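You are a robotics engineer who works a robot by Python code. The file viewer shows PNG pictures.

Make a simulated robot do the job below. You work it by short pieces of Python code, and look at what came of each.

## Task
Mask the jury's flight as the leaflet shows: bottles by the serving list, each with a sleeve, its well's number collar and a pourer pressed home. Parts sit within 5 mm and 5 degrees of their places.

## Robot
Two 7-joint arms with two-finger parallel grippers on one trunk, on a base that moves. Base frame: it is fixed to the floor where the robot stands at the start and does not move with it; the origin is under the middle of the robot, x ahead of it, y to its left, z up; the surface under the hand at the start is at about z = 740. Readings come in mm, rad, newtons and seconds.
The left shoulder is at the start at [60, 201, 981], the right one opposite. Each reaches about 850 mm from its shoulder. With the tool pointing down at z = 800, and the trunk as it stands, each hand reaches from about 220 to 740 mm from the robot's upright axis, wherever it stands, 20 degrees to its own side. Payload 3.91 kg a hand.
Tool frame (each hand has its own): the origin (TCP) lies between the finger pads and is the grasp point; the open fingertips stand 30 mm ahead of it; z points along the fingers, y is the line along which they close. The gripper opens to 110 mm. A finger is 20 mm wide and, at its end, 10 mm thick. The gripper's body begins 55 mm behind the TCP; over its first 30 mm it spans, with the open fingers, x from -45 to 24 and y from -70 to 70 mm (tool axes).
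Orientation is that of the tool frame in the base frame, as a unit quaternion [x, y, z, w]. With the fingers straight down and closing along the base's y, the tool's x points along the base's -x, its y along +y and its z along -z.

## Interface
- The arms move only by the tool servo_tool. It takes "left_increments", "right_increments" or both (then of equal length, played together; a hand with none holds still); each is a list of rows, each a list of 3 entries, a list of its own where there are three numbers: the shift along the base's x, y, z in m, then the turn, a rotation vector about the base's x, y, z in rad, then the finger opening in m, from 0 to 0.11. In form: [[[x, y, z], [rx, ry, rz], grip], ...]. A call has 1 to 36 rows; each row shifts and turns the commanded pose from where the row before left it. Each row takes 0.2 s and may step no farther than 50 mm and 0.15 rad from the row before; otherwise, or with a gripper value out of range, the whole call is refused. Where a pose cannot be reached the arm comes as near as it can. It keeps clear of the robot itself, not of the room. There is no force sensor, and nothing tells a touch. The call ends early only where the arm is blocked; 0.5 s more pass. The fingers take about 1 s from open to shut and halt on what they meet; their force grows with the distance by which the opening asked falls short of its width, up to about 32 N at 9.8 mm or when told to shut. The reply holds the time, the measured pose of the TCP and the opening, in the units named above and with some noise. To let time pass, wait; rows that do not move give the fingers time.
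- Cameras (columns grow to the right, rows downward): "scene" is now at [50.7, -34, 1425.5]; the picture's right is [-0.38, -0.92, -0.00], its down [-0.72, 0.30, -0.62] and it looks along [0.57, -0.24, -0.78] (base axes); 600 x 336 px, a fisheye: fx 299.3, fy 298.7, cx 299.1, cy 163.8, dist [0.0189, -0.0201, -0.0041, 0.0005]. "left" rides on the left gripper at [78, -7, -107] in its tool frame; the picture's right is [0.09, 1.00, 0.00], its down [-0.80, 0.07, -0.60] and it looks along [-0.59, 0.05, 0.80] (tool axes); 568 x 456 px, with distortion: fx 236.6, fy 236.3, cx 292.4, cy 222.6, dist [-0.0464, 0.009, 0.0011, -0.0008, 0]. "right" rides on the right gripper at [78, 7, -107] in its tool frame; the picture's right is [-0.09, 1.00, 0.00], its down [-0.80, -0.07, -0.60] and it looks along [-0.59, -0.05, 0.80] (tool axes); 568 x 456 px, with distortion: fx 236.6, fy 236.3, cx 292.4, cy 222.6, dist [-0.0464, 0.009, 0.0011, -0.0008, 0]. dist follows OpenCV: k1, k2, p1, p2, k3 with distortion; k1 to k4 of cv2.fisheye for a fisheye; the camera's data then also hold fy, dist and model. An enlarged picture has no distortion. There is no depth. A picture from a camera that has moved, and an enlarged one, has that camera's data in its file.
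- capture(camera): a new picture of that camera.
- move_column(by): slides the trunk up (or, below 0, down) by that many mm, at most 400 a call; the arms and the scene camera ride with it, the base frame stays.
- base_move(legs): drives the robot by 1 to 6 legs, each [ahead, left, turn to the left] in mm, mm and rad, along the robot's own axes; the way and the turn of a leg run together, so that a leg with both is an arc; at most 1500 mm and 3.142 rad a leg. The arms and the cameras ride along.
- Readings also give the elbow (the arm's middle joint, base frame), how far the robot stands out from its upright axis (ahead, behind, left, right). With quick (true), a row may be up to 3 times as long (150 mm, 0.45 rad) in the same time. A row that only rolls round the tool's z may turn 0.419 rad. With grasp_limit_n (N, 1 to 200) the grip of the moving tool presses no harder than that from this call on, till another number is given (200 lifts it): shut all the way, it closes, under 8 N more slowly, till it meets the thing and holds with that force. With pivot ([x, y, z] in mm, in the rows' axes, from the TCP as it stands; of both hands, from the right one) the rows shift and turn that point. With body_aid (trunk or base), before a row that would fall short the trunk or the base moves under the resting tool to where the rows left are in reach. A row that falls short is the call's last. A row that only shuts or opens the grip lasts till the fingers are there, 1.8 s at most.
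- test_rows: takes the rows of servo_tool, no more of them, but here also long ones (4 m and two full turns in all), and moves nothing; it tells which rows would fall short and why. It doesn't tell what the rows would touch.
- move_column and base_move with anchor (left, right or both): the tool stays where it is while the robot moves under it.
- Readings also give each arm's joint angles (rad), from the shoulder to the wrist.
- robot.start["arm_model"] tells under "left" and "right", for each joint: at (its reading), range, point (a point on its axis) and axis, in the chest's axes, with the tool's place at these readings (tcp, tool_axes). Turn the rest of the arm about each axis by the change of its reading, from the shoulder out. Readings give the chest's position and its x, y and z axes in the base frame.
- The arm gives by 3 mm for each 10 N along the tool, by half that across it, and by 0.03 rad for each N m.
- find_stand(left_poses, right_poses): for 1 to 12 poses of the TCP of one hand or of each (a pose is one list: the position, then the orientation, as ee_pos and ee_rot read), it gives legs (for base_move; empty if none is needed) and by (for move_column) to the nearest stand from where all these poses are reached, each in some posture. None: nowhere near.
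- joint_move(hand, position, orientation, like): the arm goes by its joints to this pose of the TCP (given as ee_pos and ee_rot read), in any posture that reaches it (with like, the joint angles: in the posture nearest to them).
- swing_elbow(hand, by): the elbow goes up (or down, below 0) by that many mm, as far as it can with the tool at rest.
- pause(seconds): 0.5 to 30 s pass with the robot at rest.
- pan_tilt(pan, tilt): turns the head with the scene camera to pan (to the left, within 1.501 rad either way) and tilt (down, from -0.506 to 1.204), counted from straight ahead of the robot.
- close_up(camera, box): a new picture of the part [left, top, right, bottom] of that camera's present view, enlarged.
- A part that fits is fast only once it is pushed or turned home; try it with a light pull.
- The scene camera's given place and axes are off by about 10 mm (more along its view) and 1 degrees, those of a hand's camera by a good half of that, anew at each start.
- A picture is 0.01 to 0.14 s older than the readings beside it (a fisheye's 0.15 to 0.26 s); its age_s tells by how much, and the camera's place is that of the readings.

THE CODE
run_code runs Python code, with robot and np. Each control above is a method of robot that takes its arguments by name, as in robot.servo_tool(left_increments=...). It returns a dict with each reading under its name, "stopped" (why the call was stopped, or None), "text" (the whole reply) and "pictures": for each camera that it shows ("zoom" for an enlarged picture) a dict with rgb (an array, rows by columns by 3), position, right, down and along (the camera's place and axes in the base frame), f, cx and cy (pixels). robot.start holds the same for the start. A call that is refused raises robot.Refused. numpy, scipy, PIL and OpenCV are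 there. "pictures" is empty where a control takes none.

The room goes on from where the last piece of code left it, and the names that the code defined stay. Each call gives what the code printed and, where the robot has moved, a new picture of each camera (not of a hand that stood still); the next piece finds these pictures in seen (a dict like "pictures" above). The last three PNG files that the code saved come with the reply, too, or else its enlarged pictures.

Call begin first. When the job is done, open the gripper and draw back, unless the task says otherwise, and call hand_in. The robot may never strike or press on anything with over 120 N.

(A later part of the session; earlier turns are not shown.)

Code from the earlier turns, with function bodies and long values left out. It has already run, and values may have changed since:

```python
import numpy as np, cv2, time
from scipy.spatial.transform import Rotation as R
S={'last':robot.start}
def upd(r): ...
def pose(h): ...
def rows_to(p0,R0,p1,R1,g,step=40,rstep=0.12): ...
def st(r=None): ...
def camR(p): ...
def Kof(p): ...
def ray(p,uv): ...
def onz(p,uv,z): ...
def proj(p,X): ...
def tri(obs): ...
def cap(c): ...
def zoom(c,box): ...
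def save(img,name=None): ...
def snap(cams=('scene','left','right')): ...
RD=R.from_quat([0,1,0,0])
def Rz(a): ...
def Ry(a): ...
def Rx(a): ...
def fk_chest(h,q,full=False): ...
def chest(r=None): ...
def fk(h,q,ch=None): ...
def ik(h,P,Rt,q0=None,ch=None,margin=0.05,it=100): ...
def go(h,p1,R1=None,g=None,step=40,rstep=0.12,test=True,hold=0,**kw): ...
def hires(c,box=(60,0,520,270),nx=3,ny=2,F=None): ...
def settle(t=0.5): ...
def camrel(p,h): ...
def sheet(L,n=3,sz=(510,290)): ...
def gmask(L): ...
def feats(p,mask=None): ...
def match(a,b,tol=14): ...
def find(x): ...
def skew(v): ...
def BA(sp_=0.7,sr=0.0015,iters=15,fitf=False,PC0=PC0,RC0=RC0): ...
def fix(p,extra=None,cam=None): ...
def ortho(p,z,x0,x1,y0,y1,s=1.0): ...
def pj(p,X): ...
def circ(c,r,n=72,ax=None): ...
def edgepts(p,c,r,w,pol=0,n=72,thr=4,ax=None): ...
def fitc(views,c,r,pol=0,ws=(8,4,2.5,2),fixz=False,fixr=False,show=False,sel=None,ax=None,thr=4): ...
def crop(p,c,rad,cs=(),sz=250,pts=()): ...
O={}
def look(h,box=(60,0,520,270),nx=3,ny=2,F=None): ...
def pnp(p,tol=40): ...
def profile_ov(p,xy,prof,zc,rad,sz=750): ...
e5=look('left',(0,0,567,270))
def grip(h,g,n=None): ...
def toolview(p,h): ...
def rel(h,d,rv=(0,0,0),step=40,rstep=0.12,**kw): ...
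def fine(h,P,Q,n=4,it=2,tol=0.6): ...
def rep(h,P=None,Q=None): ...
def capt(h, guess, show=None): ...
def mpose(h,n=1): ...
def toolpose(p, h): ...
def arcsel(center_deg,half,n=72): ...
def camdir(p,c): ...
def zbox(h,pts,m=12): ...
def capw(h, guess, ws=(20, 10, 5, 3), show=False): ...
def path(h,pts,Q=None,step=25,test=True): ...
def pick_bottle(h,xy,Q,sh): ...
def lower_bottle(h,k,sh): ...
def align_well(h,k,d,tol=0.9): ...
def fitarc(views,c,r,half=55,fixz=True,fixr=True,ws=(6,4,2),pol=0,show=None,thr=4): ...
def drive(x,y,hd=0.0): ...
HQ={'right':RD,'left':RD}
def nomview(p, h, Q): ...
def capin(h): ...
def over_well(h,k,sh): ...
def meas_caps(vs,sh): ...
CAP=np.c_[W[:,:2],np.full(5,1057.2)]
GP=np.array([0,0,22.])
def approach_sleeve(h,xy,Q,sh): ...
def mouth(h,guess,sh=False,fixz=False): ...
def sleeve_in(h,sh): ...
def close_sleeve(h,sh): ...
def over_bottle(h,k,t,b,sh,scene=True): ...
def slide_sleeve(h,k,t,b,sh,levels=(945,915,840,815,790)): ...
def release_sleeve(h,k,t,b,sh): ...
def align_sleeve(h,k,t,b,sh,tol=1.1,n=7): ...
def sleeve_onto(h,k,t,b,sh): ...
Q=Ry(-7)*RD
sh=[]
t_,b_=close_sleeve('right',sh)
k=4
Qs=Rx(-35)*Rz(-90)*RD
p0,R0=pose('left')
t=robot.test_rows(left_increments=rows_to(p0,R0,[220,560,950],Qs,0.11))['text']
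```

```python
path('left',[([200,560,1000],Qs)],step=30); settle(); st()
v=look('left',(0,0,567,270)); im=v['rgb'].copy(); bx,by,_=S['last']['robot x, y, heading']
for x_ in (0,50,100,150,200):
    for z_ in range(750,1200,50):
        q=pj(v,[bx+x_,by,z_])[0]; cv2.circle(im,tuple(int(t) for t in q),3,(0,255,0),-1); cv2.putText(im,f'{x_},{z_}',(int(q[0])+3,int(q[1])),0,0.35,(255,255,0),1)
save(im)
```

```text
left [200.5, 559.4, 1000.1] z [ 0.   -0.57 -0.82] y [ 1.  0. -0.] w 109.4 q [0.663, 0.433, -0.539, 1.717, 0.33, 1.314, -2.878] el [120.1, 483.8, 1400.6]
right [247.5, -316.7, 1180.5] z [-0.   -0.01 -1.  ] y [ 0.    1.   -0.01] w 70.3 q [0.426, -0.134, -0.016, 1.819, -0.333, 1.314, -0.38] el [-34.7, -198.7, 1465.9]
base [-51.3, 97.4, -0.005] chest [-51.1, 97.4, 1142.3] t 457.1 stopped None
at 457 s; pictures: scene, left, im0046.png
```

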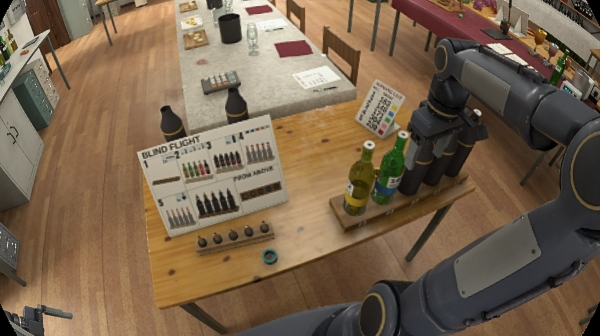

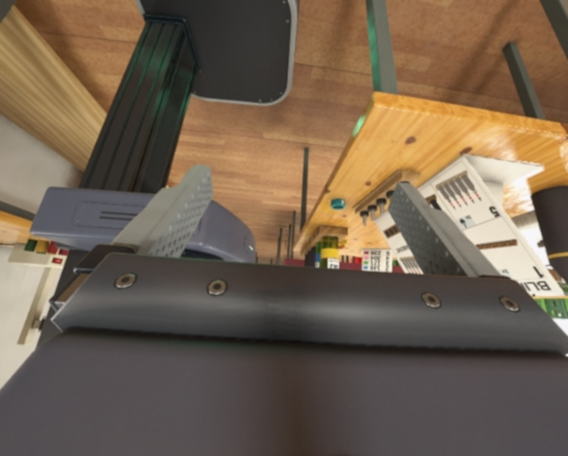

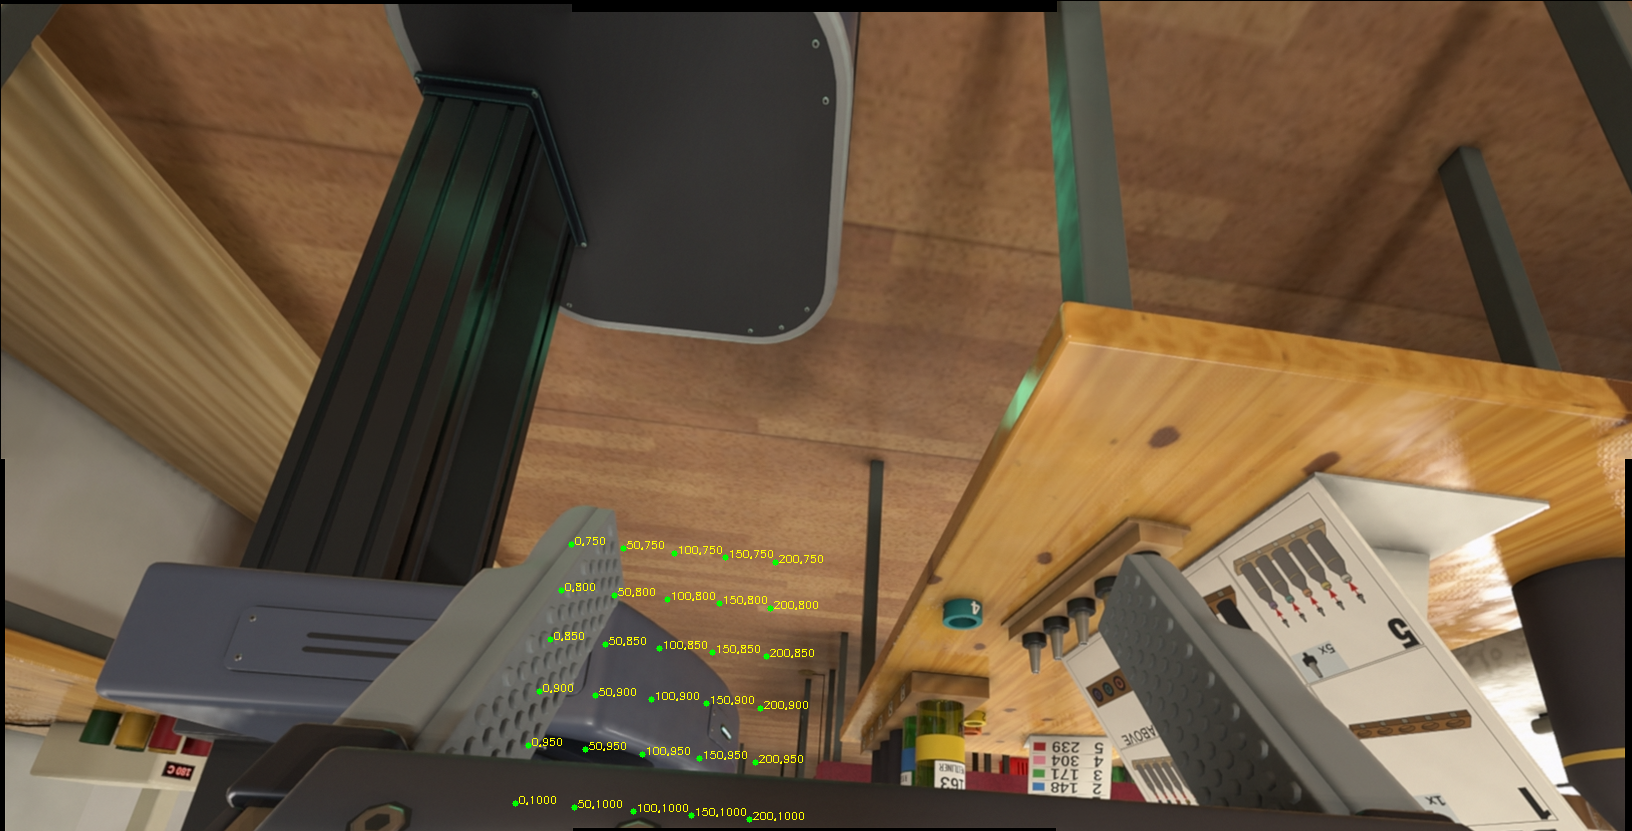

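```python
path('left',[([280,400,1170],RD)],step=30); path('right',[[300,-200,1190]],RD)
drive(0,45); drive(195,45); upd(robot.pan_tilt(pan=0,tilt=0.85)); st()
grip('left',0.07)
Q=Ry(-8)*RD; HQ['left']=Q; sh=[]; O['s5']=np.array([884.8,186.3,994.3]); O['s4']=np.array([874.9,-60.8,994.3])
path('left',[[780,200,1150],[O['s5'][0]-8,O['s5'][1],1058]],Q); settle()
approach_sleeve('left',O['s5'],Q,sh); sheet(sh,4,(380,380))
```

```text
base [-3.5, 45.5, 0.0] [0.6, 45.3, 1141.8] None []
base [194.4, 44.3, -0.003] [196.8, 44.9, 1142.7] None []
left [525.4, 346.9, 1171.2] z [-0.01  0.   -1.  ] y [-0.  1.  0.] w 109.4 q [0.058, -0.087, 0.0, 1.922, -0.365, 1.307, 0.044] el [226.4, 359.6, 1460.2]
right [547.2, -252.1, 1192.1] z [ 0. -0. -1.] y [-0.  1. -0.] w 70.3 q [0.243, -0.04, 0.229, 1.824, -0.349, 1.361, 0.058] el [240.8, -270.1, 1460.0]
base [194.2, 44.3, -0.003] chest [194.2, 44.9, 1142.6] t 467.9 stopped None
hover [882.92 185.12 995.67] tcp [ 877.8   187.96 1056.91] (0.24, 72)
low [882.1  185.58 995.18] [-0.39  1.29  0.05] (0.01, 72)
low [882.79 185.11 994.78] [0.15 0.29 0.39] (0.24, 72)
at 477 s; pictures: scene, right, left, im0047.png
```

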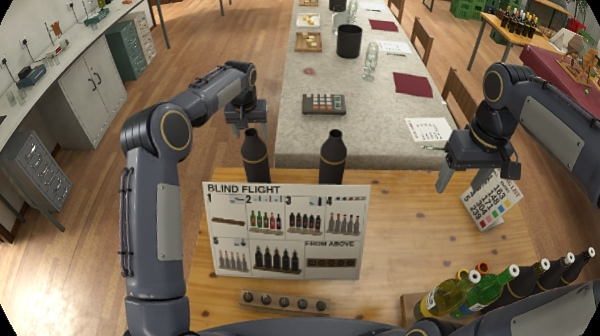

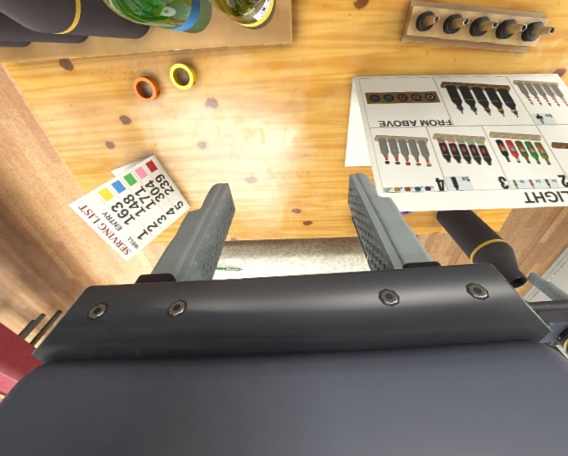

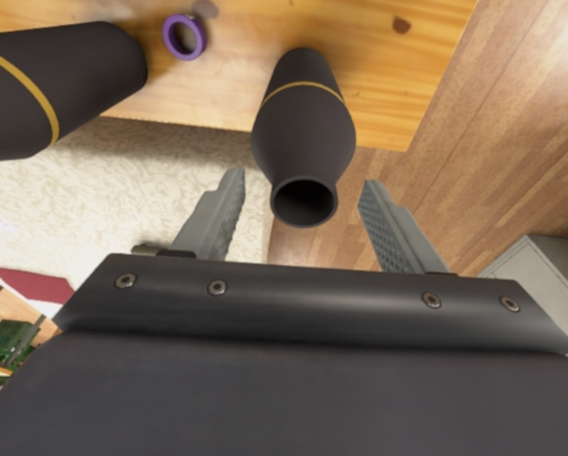

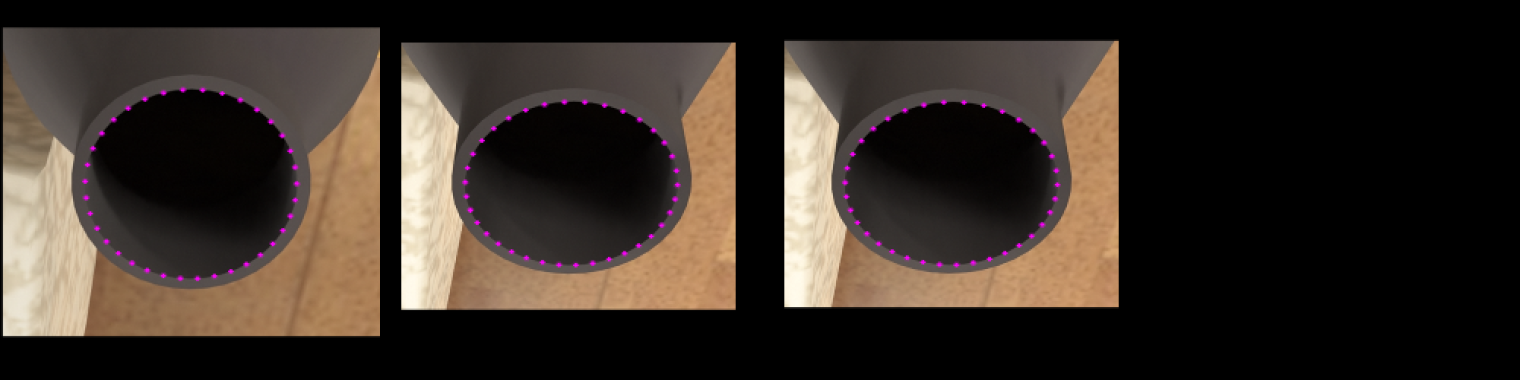

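```python
sh=[]
tL,bL=close_sleeve('left',sh)
path('left',[[850,190,1130],[785,195,1305],[620,250,1365]],HQ['left'],step=22); settle(); rep('left'); tL,bL=sleeve_in('left',sh)
Q=Ry(-8)*RD; HQ['right']=Q
path('right',[[780,-100,1150],[O['s4'][0]-8,O['s4'][1],1058]],Q); settle()
approach_sleeve('right',O['s4'],Q,sh); tR,bR=close_sleeve('right',sh)
path('right',[[845,-75,1130],[780,-110,1305],[620,-200,1365]],Q,step=22); settle(); rep('right'); tR,bR=sleeve_in('right',sh)
sheet(sh,4,(380,380))
```

```text
left [ 879.7  185.2 1008.8] w 38.2  q [-0.11  1.11  0.07  0.8  -0.46  1.16  0.27]
top [  2.93   0.43 -13.65] (0.23, 66) ring [  3.35   0.59 -94.25] (0.51, 30) bottom pred [   4.24    0.94 -267.95] seen [   2.91    1.37 -267.95] (0.23, 36)
left [ 618.7  250.4 1364.7] w 38.2  q [-0.3   0.17  0.12  1.18 -0.4   1.78  0.31]
top [  2.92   0.43 -13.61] (0.25, 68) ring [  3.33   0.6  -94.21] (0.42, 31) bottom pred [   4.22    0.96 -267.91] seen [   2.91    1.33 -267.91] (0.24, 35)
hover [873.51 -61.78 995.48] tcp [ 868.44  -59.92 1057.3 ] (0.24, 72)
low [871.91 -61.61 994.97] [ 0.18 -0.17  1.54] (0.24, 72)
right [ 870.5  -61.4 1006.6] w 38.7  q [-0.09  1.14  0.26  0.83 -0.65  1.19  0.41]
top [  2.97   0.39 -11.99] (0.23, 69) ring [  3.64   0.15 -92.59] (0.53, 29) bottom pred [   5.11   -0.36 -266.29] seen [   3.76   -0.21 -266.29] (0.23, 36)
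right [ 620.  -200.7 1366.6] w 38.7  q [-0.07  0.16  0.3   1.15 -0.44  1.8   0.23]
top [  2.98   0.39 -11.97] (0.22, 70) ring [  3.64   0.15 -92.57] (0.51, 29) bottom pred [   5.08   -0.36 -266.27] seen [   3.75   -0.21 -266.27] (0.24, 36)
at 504 s; pictures: scene, right, left, im0048.png
```

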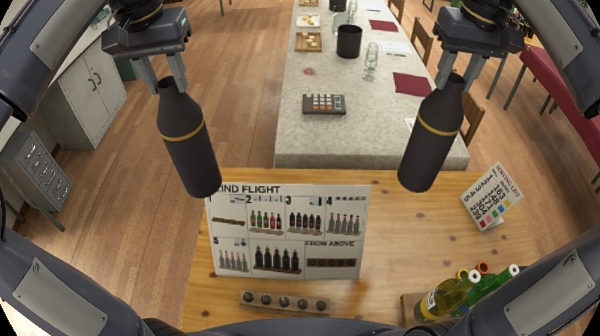

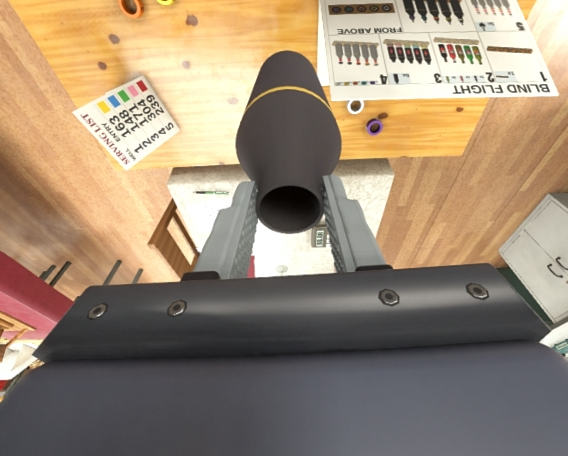

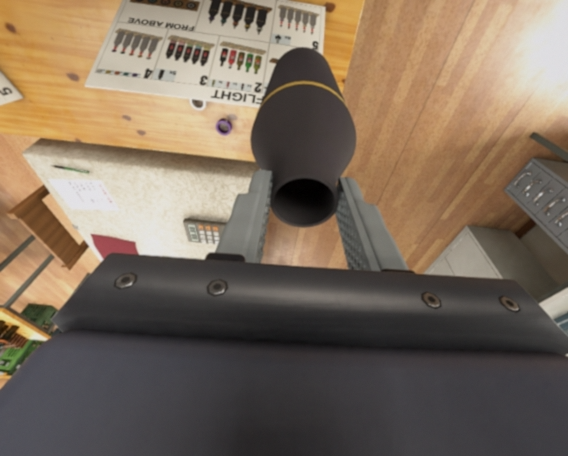

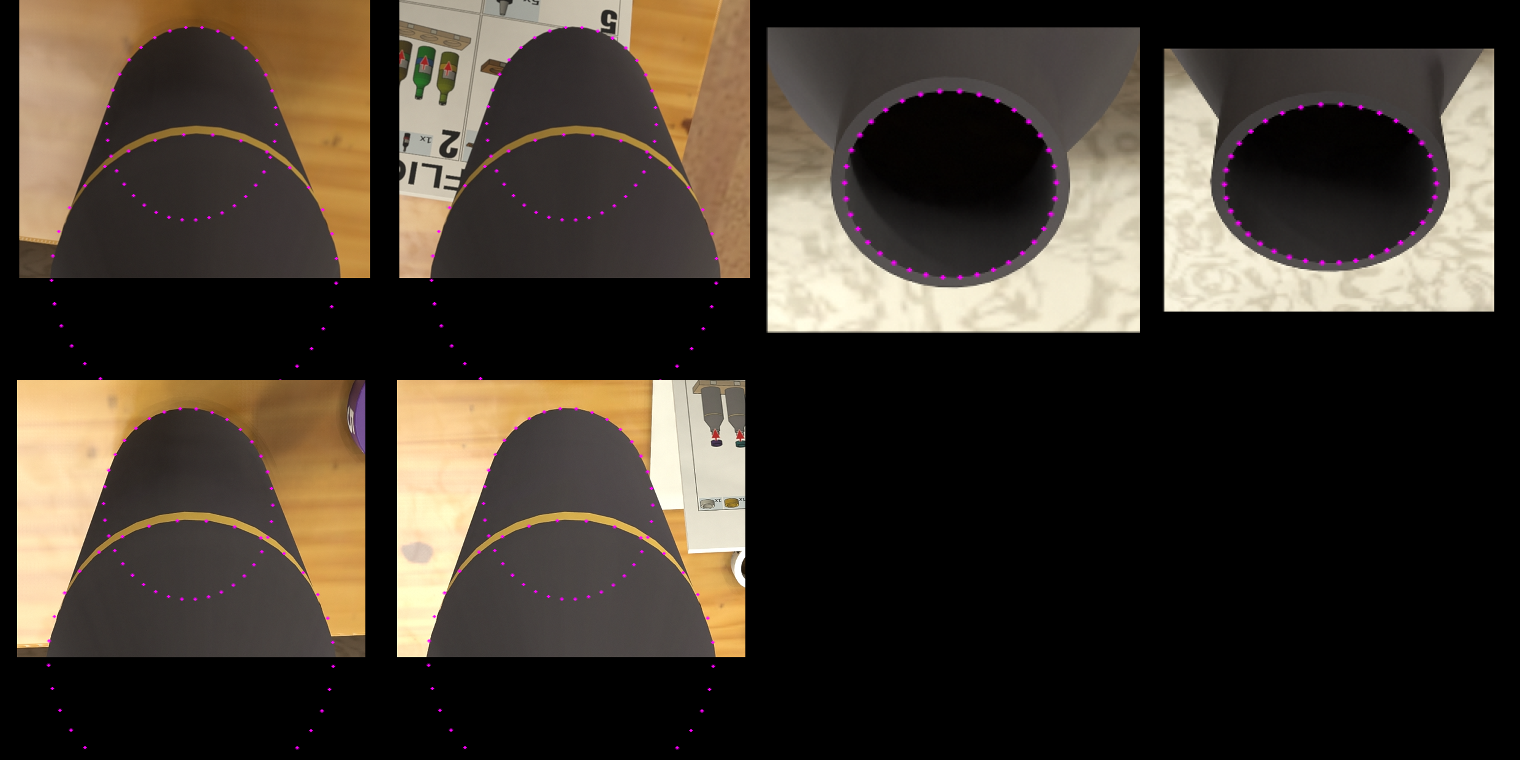

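```python
drive(20,45); drive(20,-200); upd(robot.pan_tilt(pan=-0.35,tilt=0.85)); st()
sh=[]; tR,bR=sleeve_in('right',sh); k=1
path('right',[[*(CAP[k][:2]-bR[:2]),1345]],HQ['right'],step=15); settle(1); rep('right')
sleeve_onto('right',k,tR,bR,sh); sheet(sh[:5]+sh[-7:],4,(380,380))
```

```text
base [16.5, 45.4, 0.0] [16.2, 45.4, 1142.9] None []
base [19.5, -196.4, -0.005] [19.6, -197.0, 1142.6] None []
left [442.7, 7.9, 1363.9] z [ 0.14 -0.   -0.99] y [ 0.  1. -0.] w 38.2 q [-0.304, 0.173, 0.12, 1.18, -0.403, 1.785, 0.312] el [134.6, 102.9, 1459.8]
right [443.4, -442.4, 1367.3] z [ 0.14 -0.   -0.99] y [ 0.  1. -0.] w 38.7 q [-0.065, 0.155, 0.298, 1.152, -0.436, 1.805, 0.225] el [131.7, -508.8, 1456.6]
base [19.5, -196.3, -0.005] chest [19.8, -196.9, 1142.5] t 509.0 stopped None
top [  2.98   0.39 -11.98] (0.24, 69) ring [  3.65   0.23 -92.58] (0.51, 30) bottom pred [   5.1    -0.13 -266.28] seen [   3.74   -0.19 -266.28] (0.23, 36)
right [ 393.4 -409.1 1344.2] w 38.7  q [-0.1   0.01  0.33  1.41 -0.39  1.72  0.35]
tcp [ 392.23 -408.31 1345.42] top-bot [-0.48  1.12] botz 1079.1 seen-pred [-0.01  0.09] well-W [-2.12  0.3 ] (0.27, 30) => move [-1.16  1.15]
tcp [ 392.3  -409.48 1248.08] top-bot [-0.94  1.02] botz 981.8 seen-pred [ 0.01 -0.01] well-W [-0.11 -0.97] (0.38, 28) => move [0.31 0.95]
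right [ 392.5 -408.7 1201.7] w 38.7  q [-0.03 -0.01  0.24  1.87 -0.39  1.26  0.37]
top [  2.99   0.39 -11.99] (0.23, 69) ring [  3.65   0.18 -92.59] (0.5, 28) bottom pred [   5.06   -0.27 -266.29] seen [   3.74   -0.2  -266.29] (0.23, 32)
right [ 391.1 -407.9 1106.9] w 38.7  q [ 0.01  0.09  0.19  2.09 -0.48  0.94  0.43]
top [  2.98   0.39 -11.98] (0.24, 72) ring [  3.66   0.15 -92.58] (0.49, 29) bottom pred [   5.12   -0.38 -266.28] seen [   3.77   -0.13 -266.28] (0.22, 36)
right [ 390.8 -407.9 1078.5] w 38.7  q [ 0.02  0.14  0.17  2.13 -0.53  0.85  0.47]
top (array([  3.6 ,   0.35, -12.71,  19.45]), 0.23, 71)
right [ 393.3 -408.  1055.4] w 38.7  q [ 0.03  0.19  0.15  2.16 -0.58  0.78  0.51]
top (array([  3.62,   0.36, -12.72,  19.45]), 0.22, 51)
right [ 392.5 -409.2 1039.7] w 38.7  q [ 0.03  0.23  0.14  2.18 -0.61  0.72  0.54]
cap (array([ 396.72, -408.94, 1057.2 ,    4.9 ]), 0.24, 72)
at 530 s; pictures: scene, right, left, im0049.png
```

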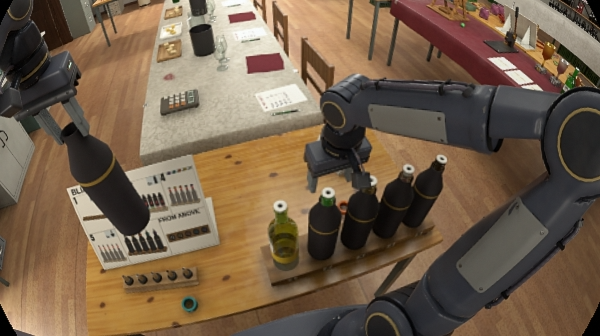

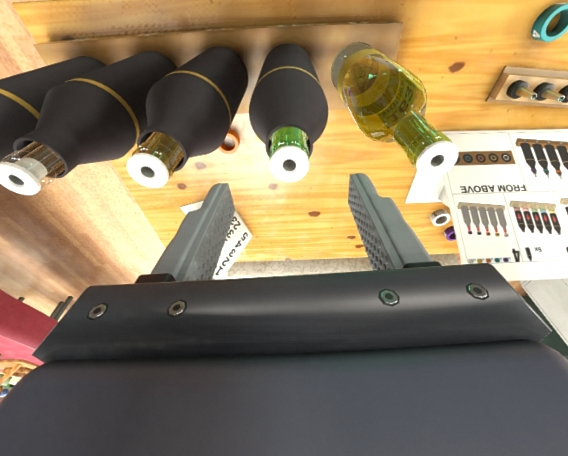

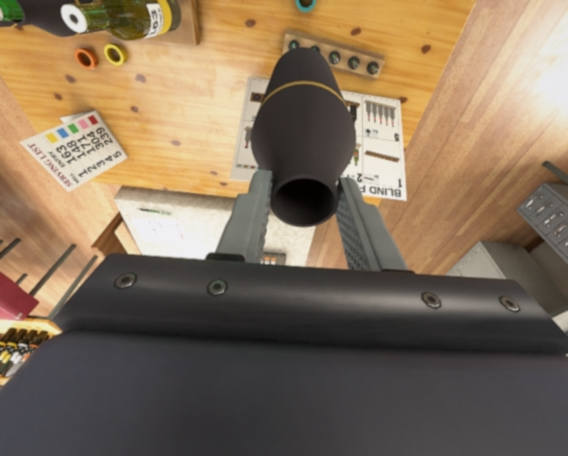

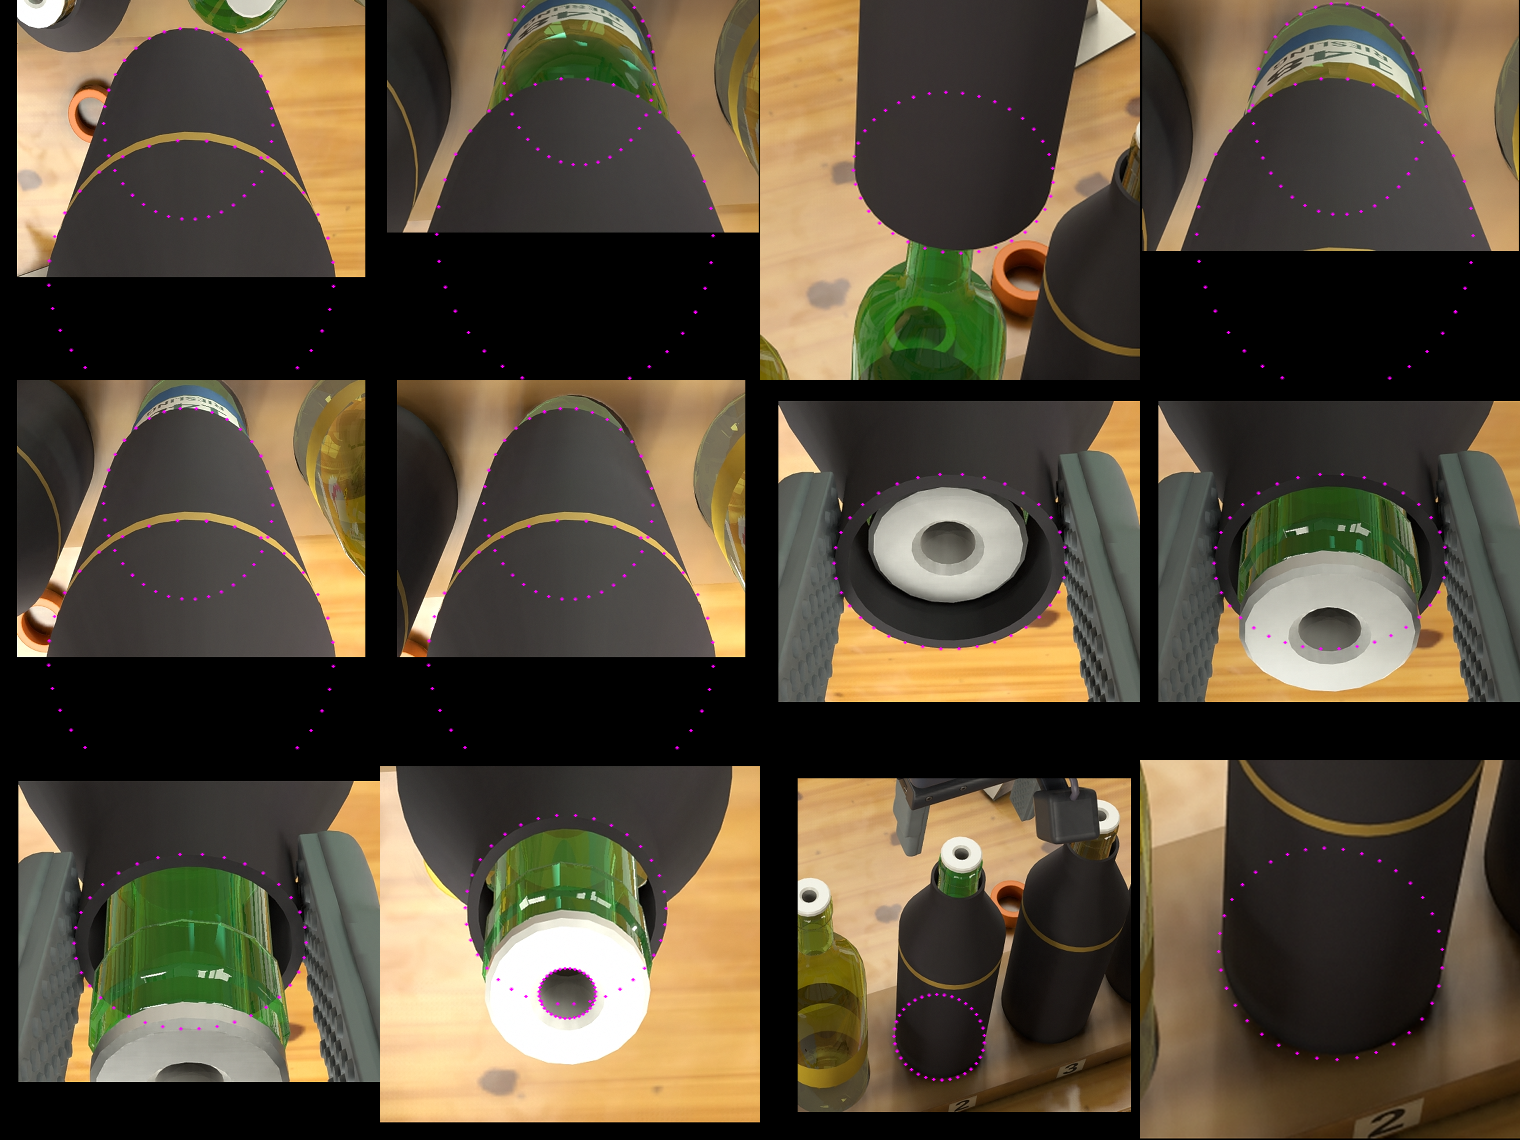

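```python
path('right',[[380,-480,1200]],RD); HQ['right']=RD
drive(15,-450); upd(robot.pan_tilt(pan=0.1,tilt=0.85))
sh=[]; tL,bL=sleeve_in('left',sh); k=0
path('left',[[*(CAP[k][:2]-bL[:2]),1345]],HQ['left'],step=15); settle(1); rep('left')
sleeve_onto('left',k,tL,bL,sh); sheet(sh[:5]+sh[-7:],4,(380,380))
```

```text
base [15.3, -452.2, 0.004] [17.0, -451.4, 1142.4] None []
top [  2.95   0.44 -13.68] (0.22, 64) ring [  3.32   0.54 -94.28] (0.37, 29) bottom pred [   4.13    0.74 -267.98] seen [   2.82    1.14 -267.98] (0.22, 36)
left [ 397.6 -303.4 1346.4] w 38.2  q [-0.41  0.11  0.19  1.37 -0.39  1.73  0.52]
tcp [ 396.05 -303.76 1346.32] top-bot [0.36 0.24] botz 1078.3 seen-pred [-0.09  0.09] well-W [-1.37 -0.68] (0.02, 30) => move [1.02 2.8 ]
tcp [ 398.95 -300.2  1249.14] top-bot [ 0.6  -0.13] botz 981.2 seen-pred [-0.05  0.03] well-W [-1.04  0.34] (0.24, 31) => move [-1.32 -0.13]
tcp [ 398.24 -301.75 1249.7 ] top-bot [0.4  0.18] botz 981.7 seen-pred [-0.06  0.08] well-W [-0.51 -0.65] (0.2, 31) => move [-0.28  0.76]
left [ 399.6 -299.6 1202.8] w 38.2  q [-0.32  0.09  0.12  1.83 -0.4   1.27  0.55]
top [  2.97   0.43 -13.7 ] (0.26, 67) ring [  3.33   0.49 -94.3 ] (0.39, 31) bottom pred [   4.1     0.62 -268.  ] seen [   2.79    1.14 -268.  ] (0.26, 34)
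left [ 399.1 -299.3 1108.1] w 38.2  q [-0.27  0.19  0.07  2.04 -0.48  0.95  0.61]
top [  2.94   0.43 -13.67] (0.23, 66) ring [  3.32   0.47 -94.27] (0.35, 29) bottom pred [   4.15    0.55 -267.97] seen [   2.74    1.17 -267.97] (0.26, 35)
left [ 397.9 -300.2 1080. ] w 38.2  q [-0.26  0.24  0.06  2.08 -0.52  0.86  0.64]
top (array([  3.45,   0.54, -14.34,  19.45]), 0.24, 68)
left [ 397.1 -299.8 1057.9] w 38.2  q [-0.25  0.28  0.04  2.12 -0.56  0.78  0.67]
top (array([  3.45,   0.52, -14.3 ,  19.45]), 0.26, 44)
left [ 397.4 -299.8 1042.7] w 38.0  q [-0.25  0.32  0.02  2.13 -0.58  0.73  0.7 ]
cap (array([ 401.07, -300.56, 1057.2 ,    4.9 ]), 0.23, 72)
at 557 s; pictures: scene, right, left, im0050.png
```

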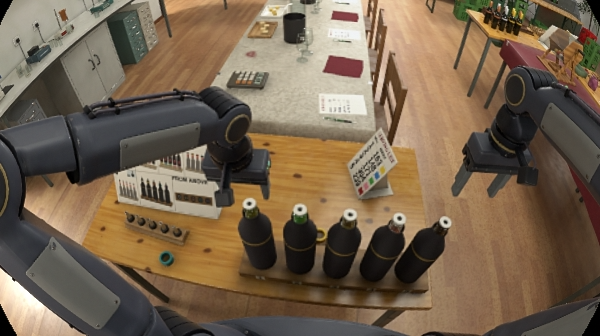

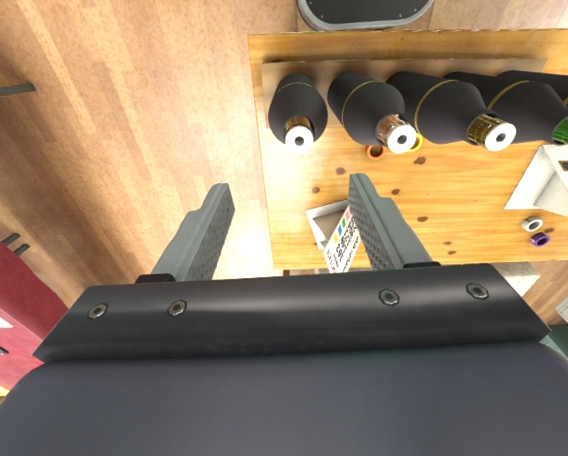

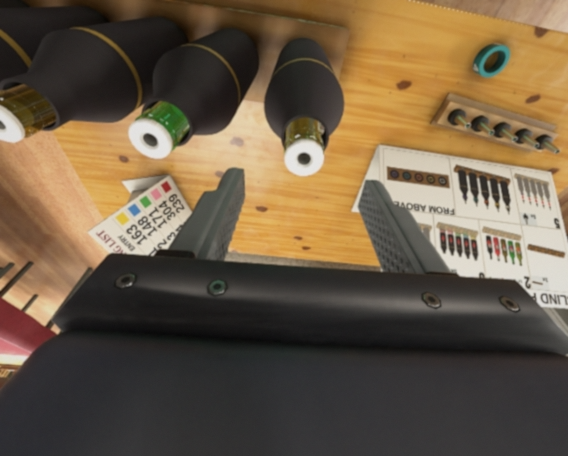

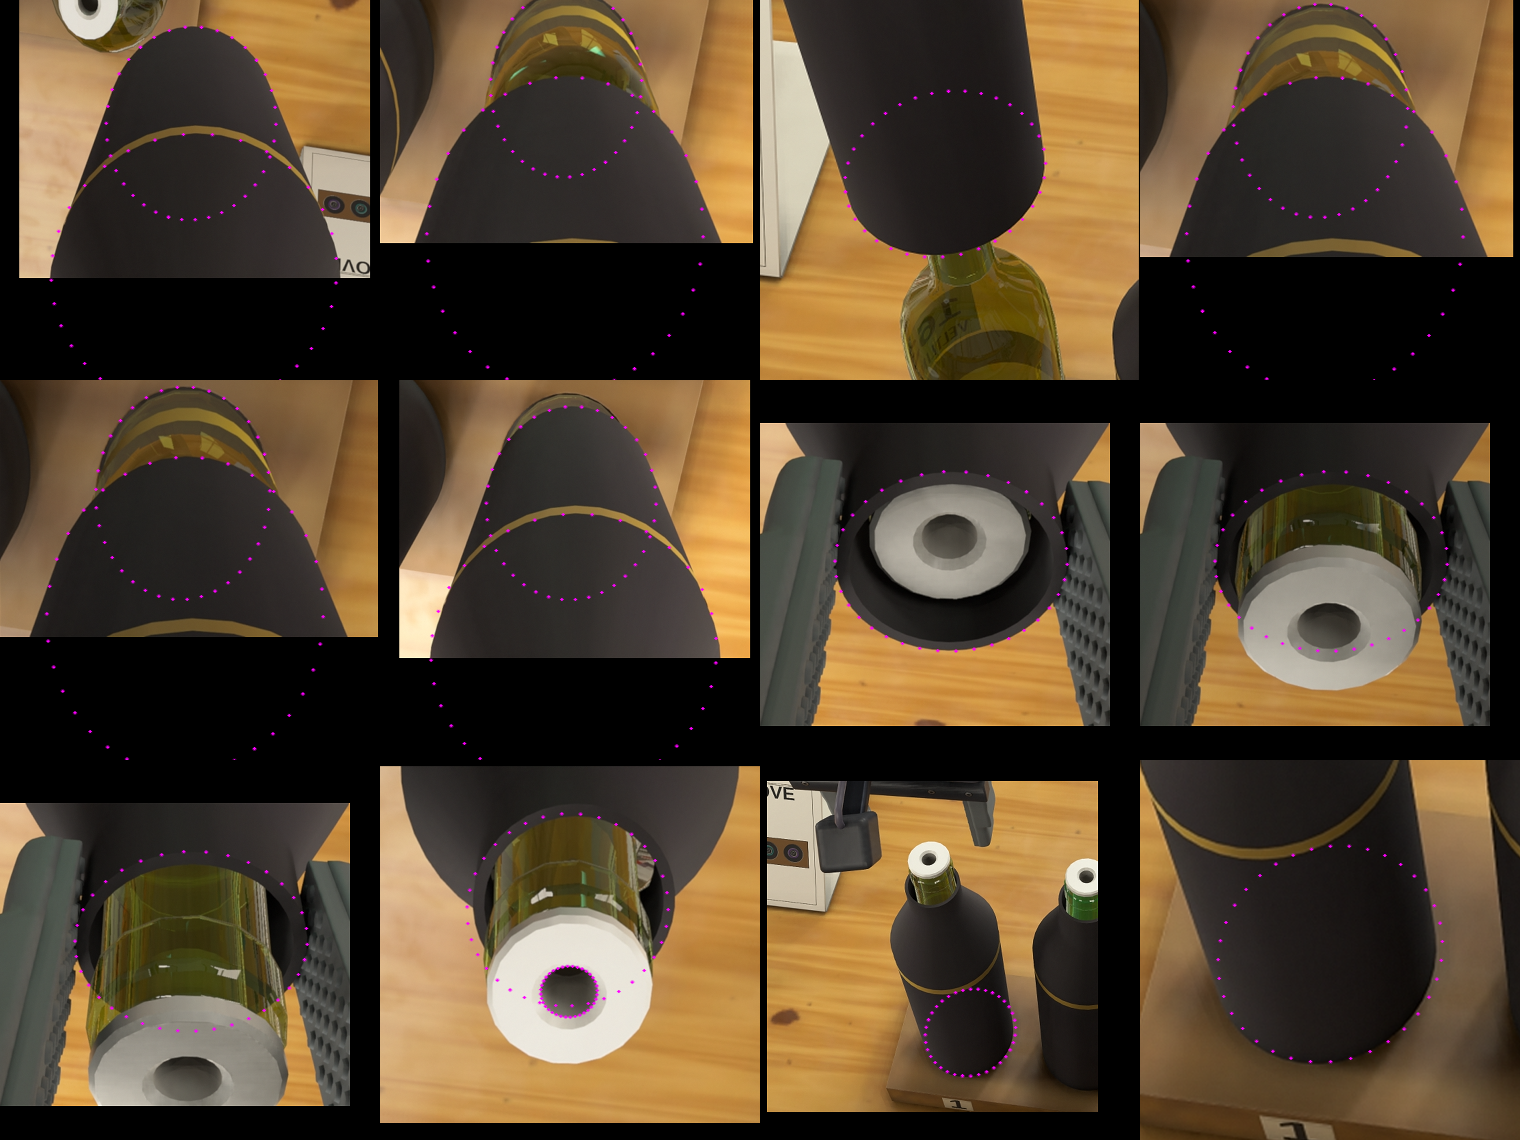

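```python
HQ['left']=RD
path('left',[[400,-200,1180],[430,-60,1080]],RD); path('left',[[500,-50,990]],Ry(-25)*RD); settle()
def leaf(u,v_):  # u from right edge to the left (mm), v_ up along the sheet
    BR=np.array([526.1,-121.8,743.9]); TR_=np.array([677,-129,1005]); e1_=np.array([0.038,0.999,0]); return BR+e1_*u+(TR_-BR)/np.linalg.norm(TR_-BR)*v_
z1=zbox('left',[leaf(0,150),leaf(115,150),leaf(0,275),leaf(115,275)],0)
z2=zbox('left',[leaf(150,15),leaf(300,15),leaf(150,130),leaf(300,130)],0)
save(np.hstack([cv2.resize(z['rgb'][::-1,::-1],None,fx=1.35,fy=1.35,interpolation=cv2.INTER_CUBIC) for z in (z1,z2)]))
```

```text
at 563 s; pictures: scene, left, im0051.png
```

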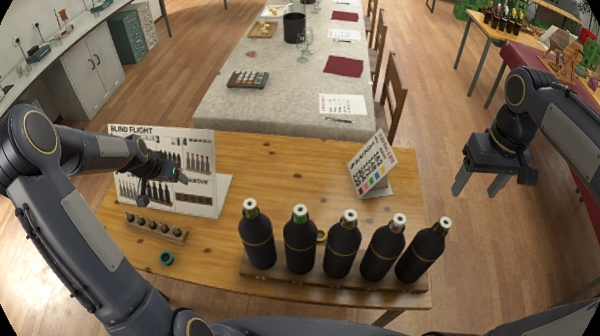

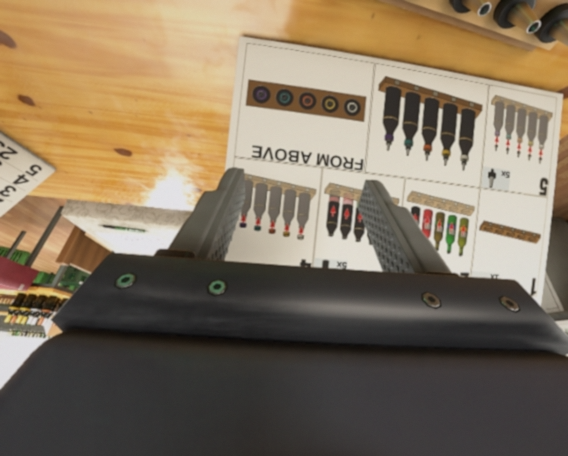

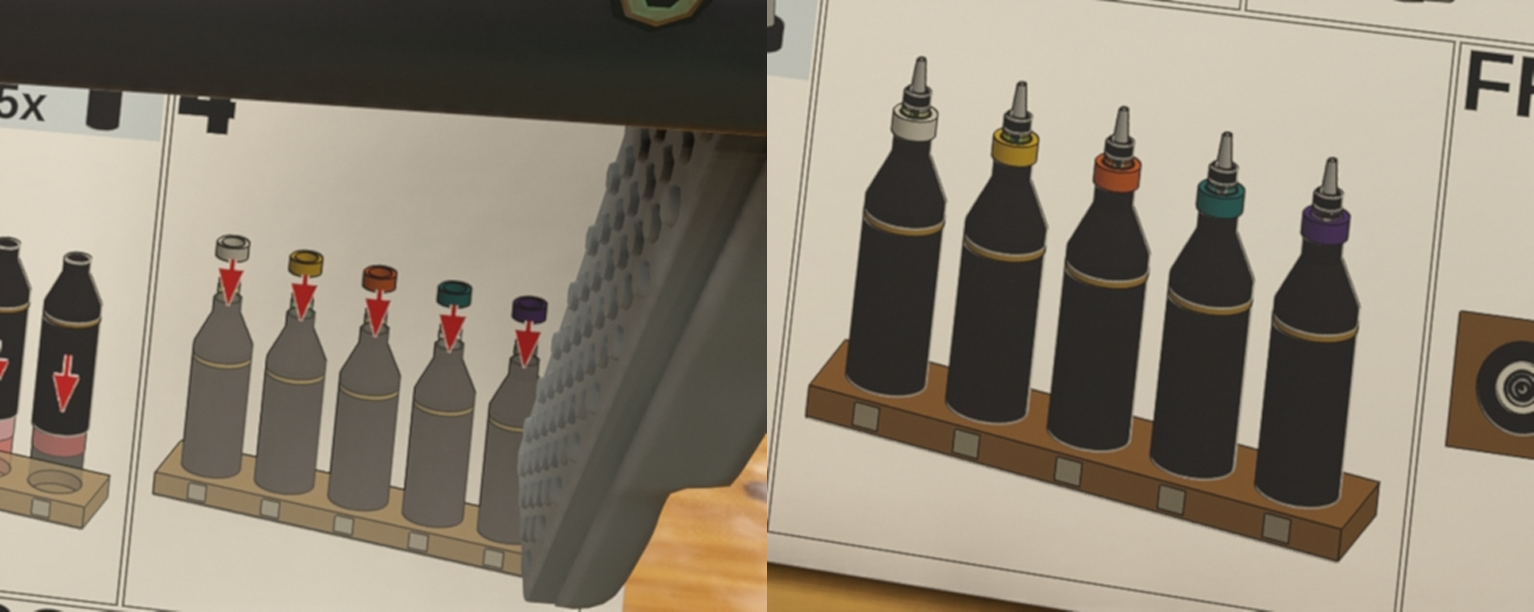

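```python
path('left',[([420,-60,1100],RD),([380,-100,1190],RD)])
drive(15,-280); drive(115,-280); upd(robot.pan_tilt(pan=-0.35,tilt=0.9))
QC=Ry(31)*RD; HQ['right']=QC; HQ['left']=QC
O['c2']=np.array([498.6,-459.1,759.5]); O['c3']=np.array([513,-541.2,759.5])
CO=np.array([-11,0,-14.])   # collar's top centre from the TCP
path('right',[([530,-500,1170],QC),[*(O['c2'][:2]-CO[:2]),1100]],QC); st()
p0,R0=pose('right'); print(robot.test_rows(right_increments=rows_to(p0,R0,O['c2']-CO,QC,0.07))['text'])
print(ik('right',O['c2']-CO,QC))
path('right',[[*(O['c2'][:2]-CO[:2]),950]],QC); st()
```

```text
base [14.9, -277.6, -0.001] [16.9, -280.4, 1142.6] None []
base [118.0, -288.1, 0.001] [116.9, -283.2, 1141.8] None []
left [483.8, 69.3, 1188.8] z [ 0.    0.01 -1.  ] y [0.   1.   0.01] w 69.9 q [0.049, 0.005, -0.129, 1.724, -0.358, 1.36, -0.112] el [179.7, 30.8, 1458.3]
right [507.3, -459.3, 1100.0] z [-0.52 -0.01 -0.86] y [-0.    1.   -0.01] w 70.3 q [-0.059, 0.564, 0.152, 1.59, -0.267, 1.613, 0.382] el [357.0, -575.8, 1413.2]
base [117.8, -288.1, 0.001] chest [119.6, -283.6, 1142.0] t 573.0 stopped None
every row is in reach
(array([ 0.1 ,  1.28,  0.01,  1.48, -0.44,  0.97,  0.36]), np.float64(0.0005838994848714717), np.float64(0.0), array([ 498.61, -550.57, 1223.75]))
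left [483.8, 69.3, 1188.8] z [ 0.    0.01 -1.  ] y [0.   1.   0.01] w 69.9 q [0.049, 0.003, -0.129, 1.726, -0.358, 1.36, -0.112] el [179.1, 34.1, 1459.3]
right [512.3, -459.8, 951.7] z [-0.51  0.01 -0.86] y [0.   1.   0.01] w 70.3 q [0.012, 0.84, 0.084, 1.656, -0.344, 1.251, 0.365] el [426.0, -567.1, 1353.8]
base [117.8, -288.1, 0.001] chest [119.8, -283.6, 1142.0] t 574.9 stopped None
at 575 s; pictures: scene, right, left
```

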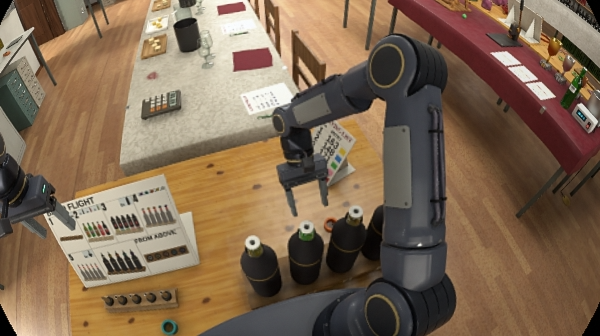

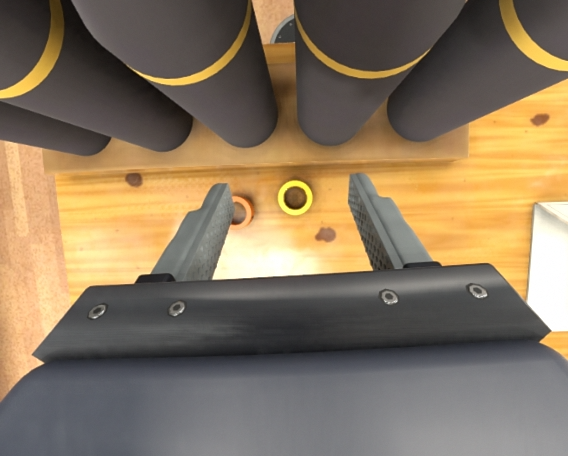

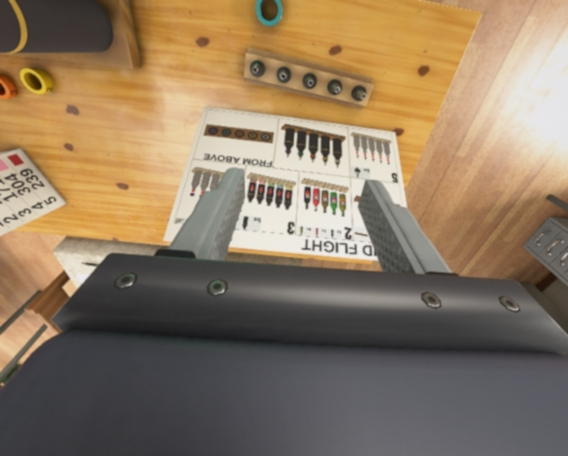

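```python
def collar(h,guess,sh=False,fixz=False):
    z=zbox(h,circ(guess,28),4); p,Rt=toolpose(z,h); s=z['f']/np.linalg.norm(z['position']-guess)
    f=fitc([z],guess,22.48,pol=0,fixr=True,fixz=True,ws=(3.2*s,2*s,1*s))
    f=fitc([z],f[0][:3],22.48,pol=0,fixr=True,fixz=fixz,ws=(1.2*s,0.6*s,3,2),show=sh)
    return f[0][:3],p,Rt,f[1:]
def approach_collar(h,c0,sh,Q=None,co=None):
    Q=Q if Q is not None else HQ[h]; co=CO if co is None else co
    top=np.array(c0,float)
    c_,p,Rt,q=collar(h,top,sh,True); print('hover',c_,p,q); assert np.abs(c_-top).max()<5 and q[1]>40
    top[:2]=c_[:2]; rel(h,top-co+[0,0,30]-p,(Q*R.from_matrix(Rt).inv()).as_rotvec(),step=20); settle()
    c_,p,Rt,q=collar(h,top,sh); print('mid',c_,p,q); assert np.abs(c_-top).max()<5 and q[1]>40
    rel(h,c_-co+[0,0,1.5]-p,step=6); settle()
    for i in range(4):
        c_,p,Rt,q=collar(h,top,sh); d=c_-co-p; print('low',c_,d,q)
        if np.abs(d[:2]).max()<1.2 and -2.0<d[2]<0.8: break
        assert np.abs(d).max()<7; rel(h,0.75*d); settle()
sh=[]; grip('right',0.062); approach_collar('right',O['c2'],sh); st(); sheet(sh,4,(380,380))
```

```text
hover [ 498.8  -458.23  759.5 ] [ 511.86 -458.97  951.35] (0.24, 72)
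mid [ 498.25 -459.63  760.21] [ 508.75 -457.97  802.36] (0.24, 72)
low [ 497.98 -457.49  760.74] [ 0.72  2.27 -1.32] (0.24, 72)
low [ 498.27 -458.01  759.75] [-0.17  0.35 -1.6 ] (0.25, 72)
left [483.7, 69.3, 1188.8] z [ 0.    0.01 -1.  ] y [0.   1.   0.01] w 69.9 q [0.049, 0.003, -0.129, 1.723, -0.358, 1.363, -0.112] el [181.4, 35.4, 1458.5]
right [509.1, -458.4, 776.2] z [-0.51  0.   -0.86] y [0. 1. 0.] w 62.0 q [0.098, 1.262, 0.014, 1.496, -0.438, 0.972, 0.36] el [497.9, -550.2, 1226.2]
base [117.8, -288.1, 0.001] chest [118.7, -283.9, 1141.2] t 581.2 stopped None
at 581 s; pictures: scene, right, im0052.png
```

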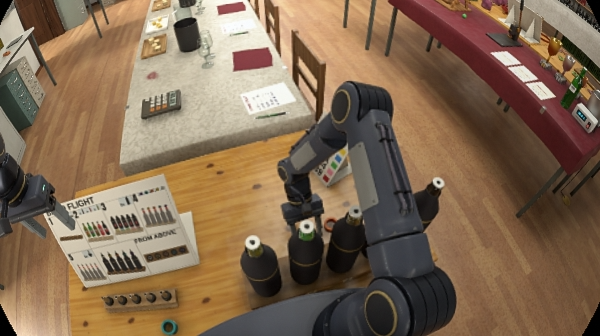

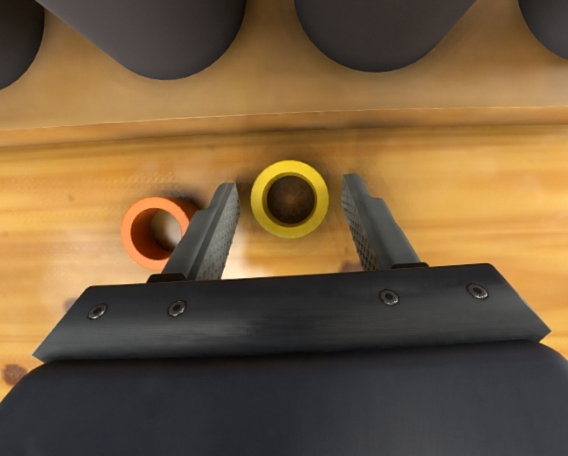

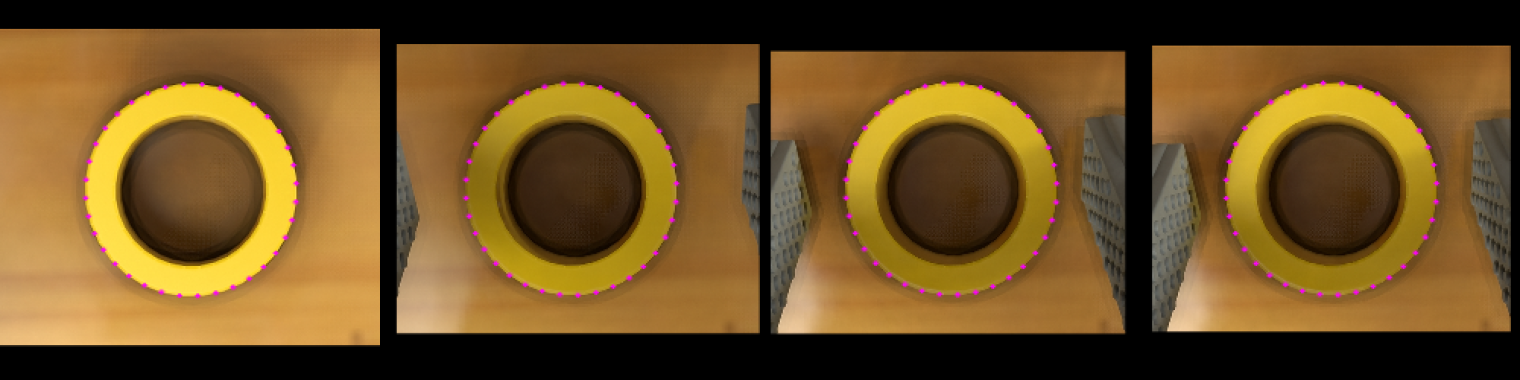

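```python
def collar_in(h,sh,guess=None):
    z=nomview(fix(zoom(h,[240,152,350,248]),cam=h),h,HQ[h]); g=CO if guess is None else guess
    f=fitc([z],g,22.48,pol=0,fixr=True,fixz=True,ws=(22,12,6)); f=fitc([z],f[0][:3],22.48,pol=0,fixr=True,ws=(8,4,2)); t=f[0][:3]
    b=fitc([z],t-[0,0,19.5],15.9,pol=0,fixz=True,ws=(6,4,2))
    print('collar top',t,f[1:],'bore bottom',b); sh.append(crop(z,t,30,[(t,22.48),(b[0][:3],b[0][3])],380))
    return t,b[0][:3]
def close_collar(h,sh):
    grip(h,0.052); grip(h,0.0,n=18); settle(); rep(h); assert 41<S['last'][h+'_width']<47
    rel(h,[0,0,8],step=4); rel(h,[0,0,32],step=16); settle(); return collar_in(h,sh)
sh=[]; tc,bc=close_collar('right',sh); k=1
CAP[:,:2]=[[401,-300.5],[396.7,-408.6],[391.9,-512.9],[388.5,-618],[383.8,-724.6]]
p,_=pose('right')
path('right',[[p[0],p[1],1130],[*(CAP[k][:2]-tc[:2]),1125]],QC,step=30); settle(); rep('right')
tc,bc=collar_in('right',sh)
z=fix(zoom('right',[240,152,350,248]),cam='right'); sh.append(crop(z,CAP[k],35,[(CAP[k],4.9)],380)); sheet(sh,4,(380,380))
```

```text
right [ 509.3 -459.2  776.1] w 43.7  q [ 0.09  1.26  0.01  1.49 -0.44  0.97  0.36]
collar top [-11.47   0.35 -15.  ] (0.24, 65) bore bottom (array([-11.47,   0.31, -34.5 ,  15.96]), 0.22, 70)
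right [ 409.6 -412.8 1123.5] w 43.7  q [-0.18  0.36  0.2   1.9  -0.14  1.52  0.55]
collar top [-11.48   0.34 -14.95] (0.24, 65) bore bottom (array([-11.44,   0.34, -34.45,  15.89]), 0.2, 68)
at 590 s; pictures: scene, right, im0053.png
```

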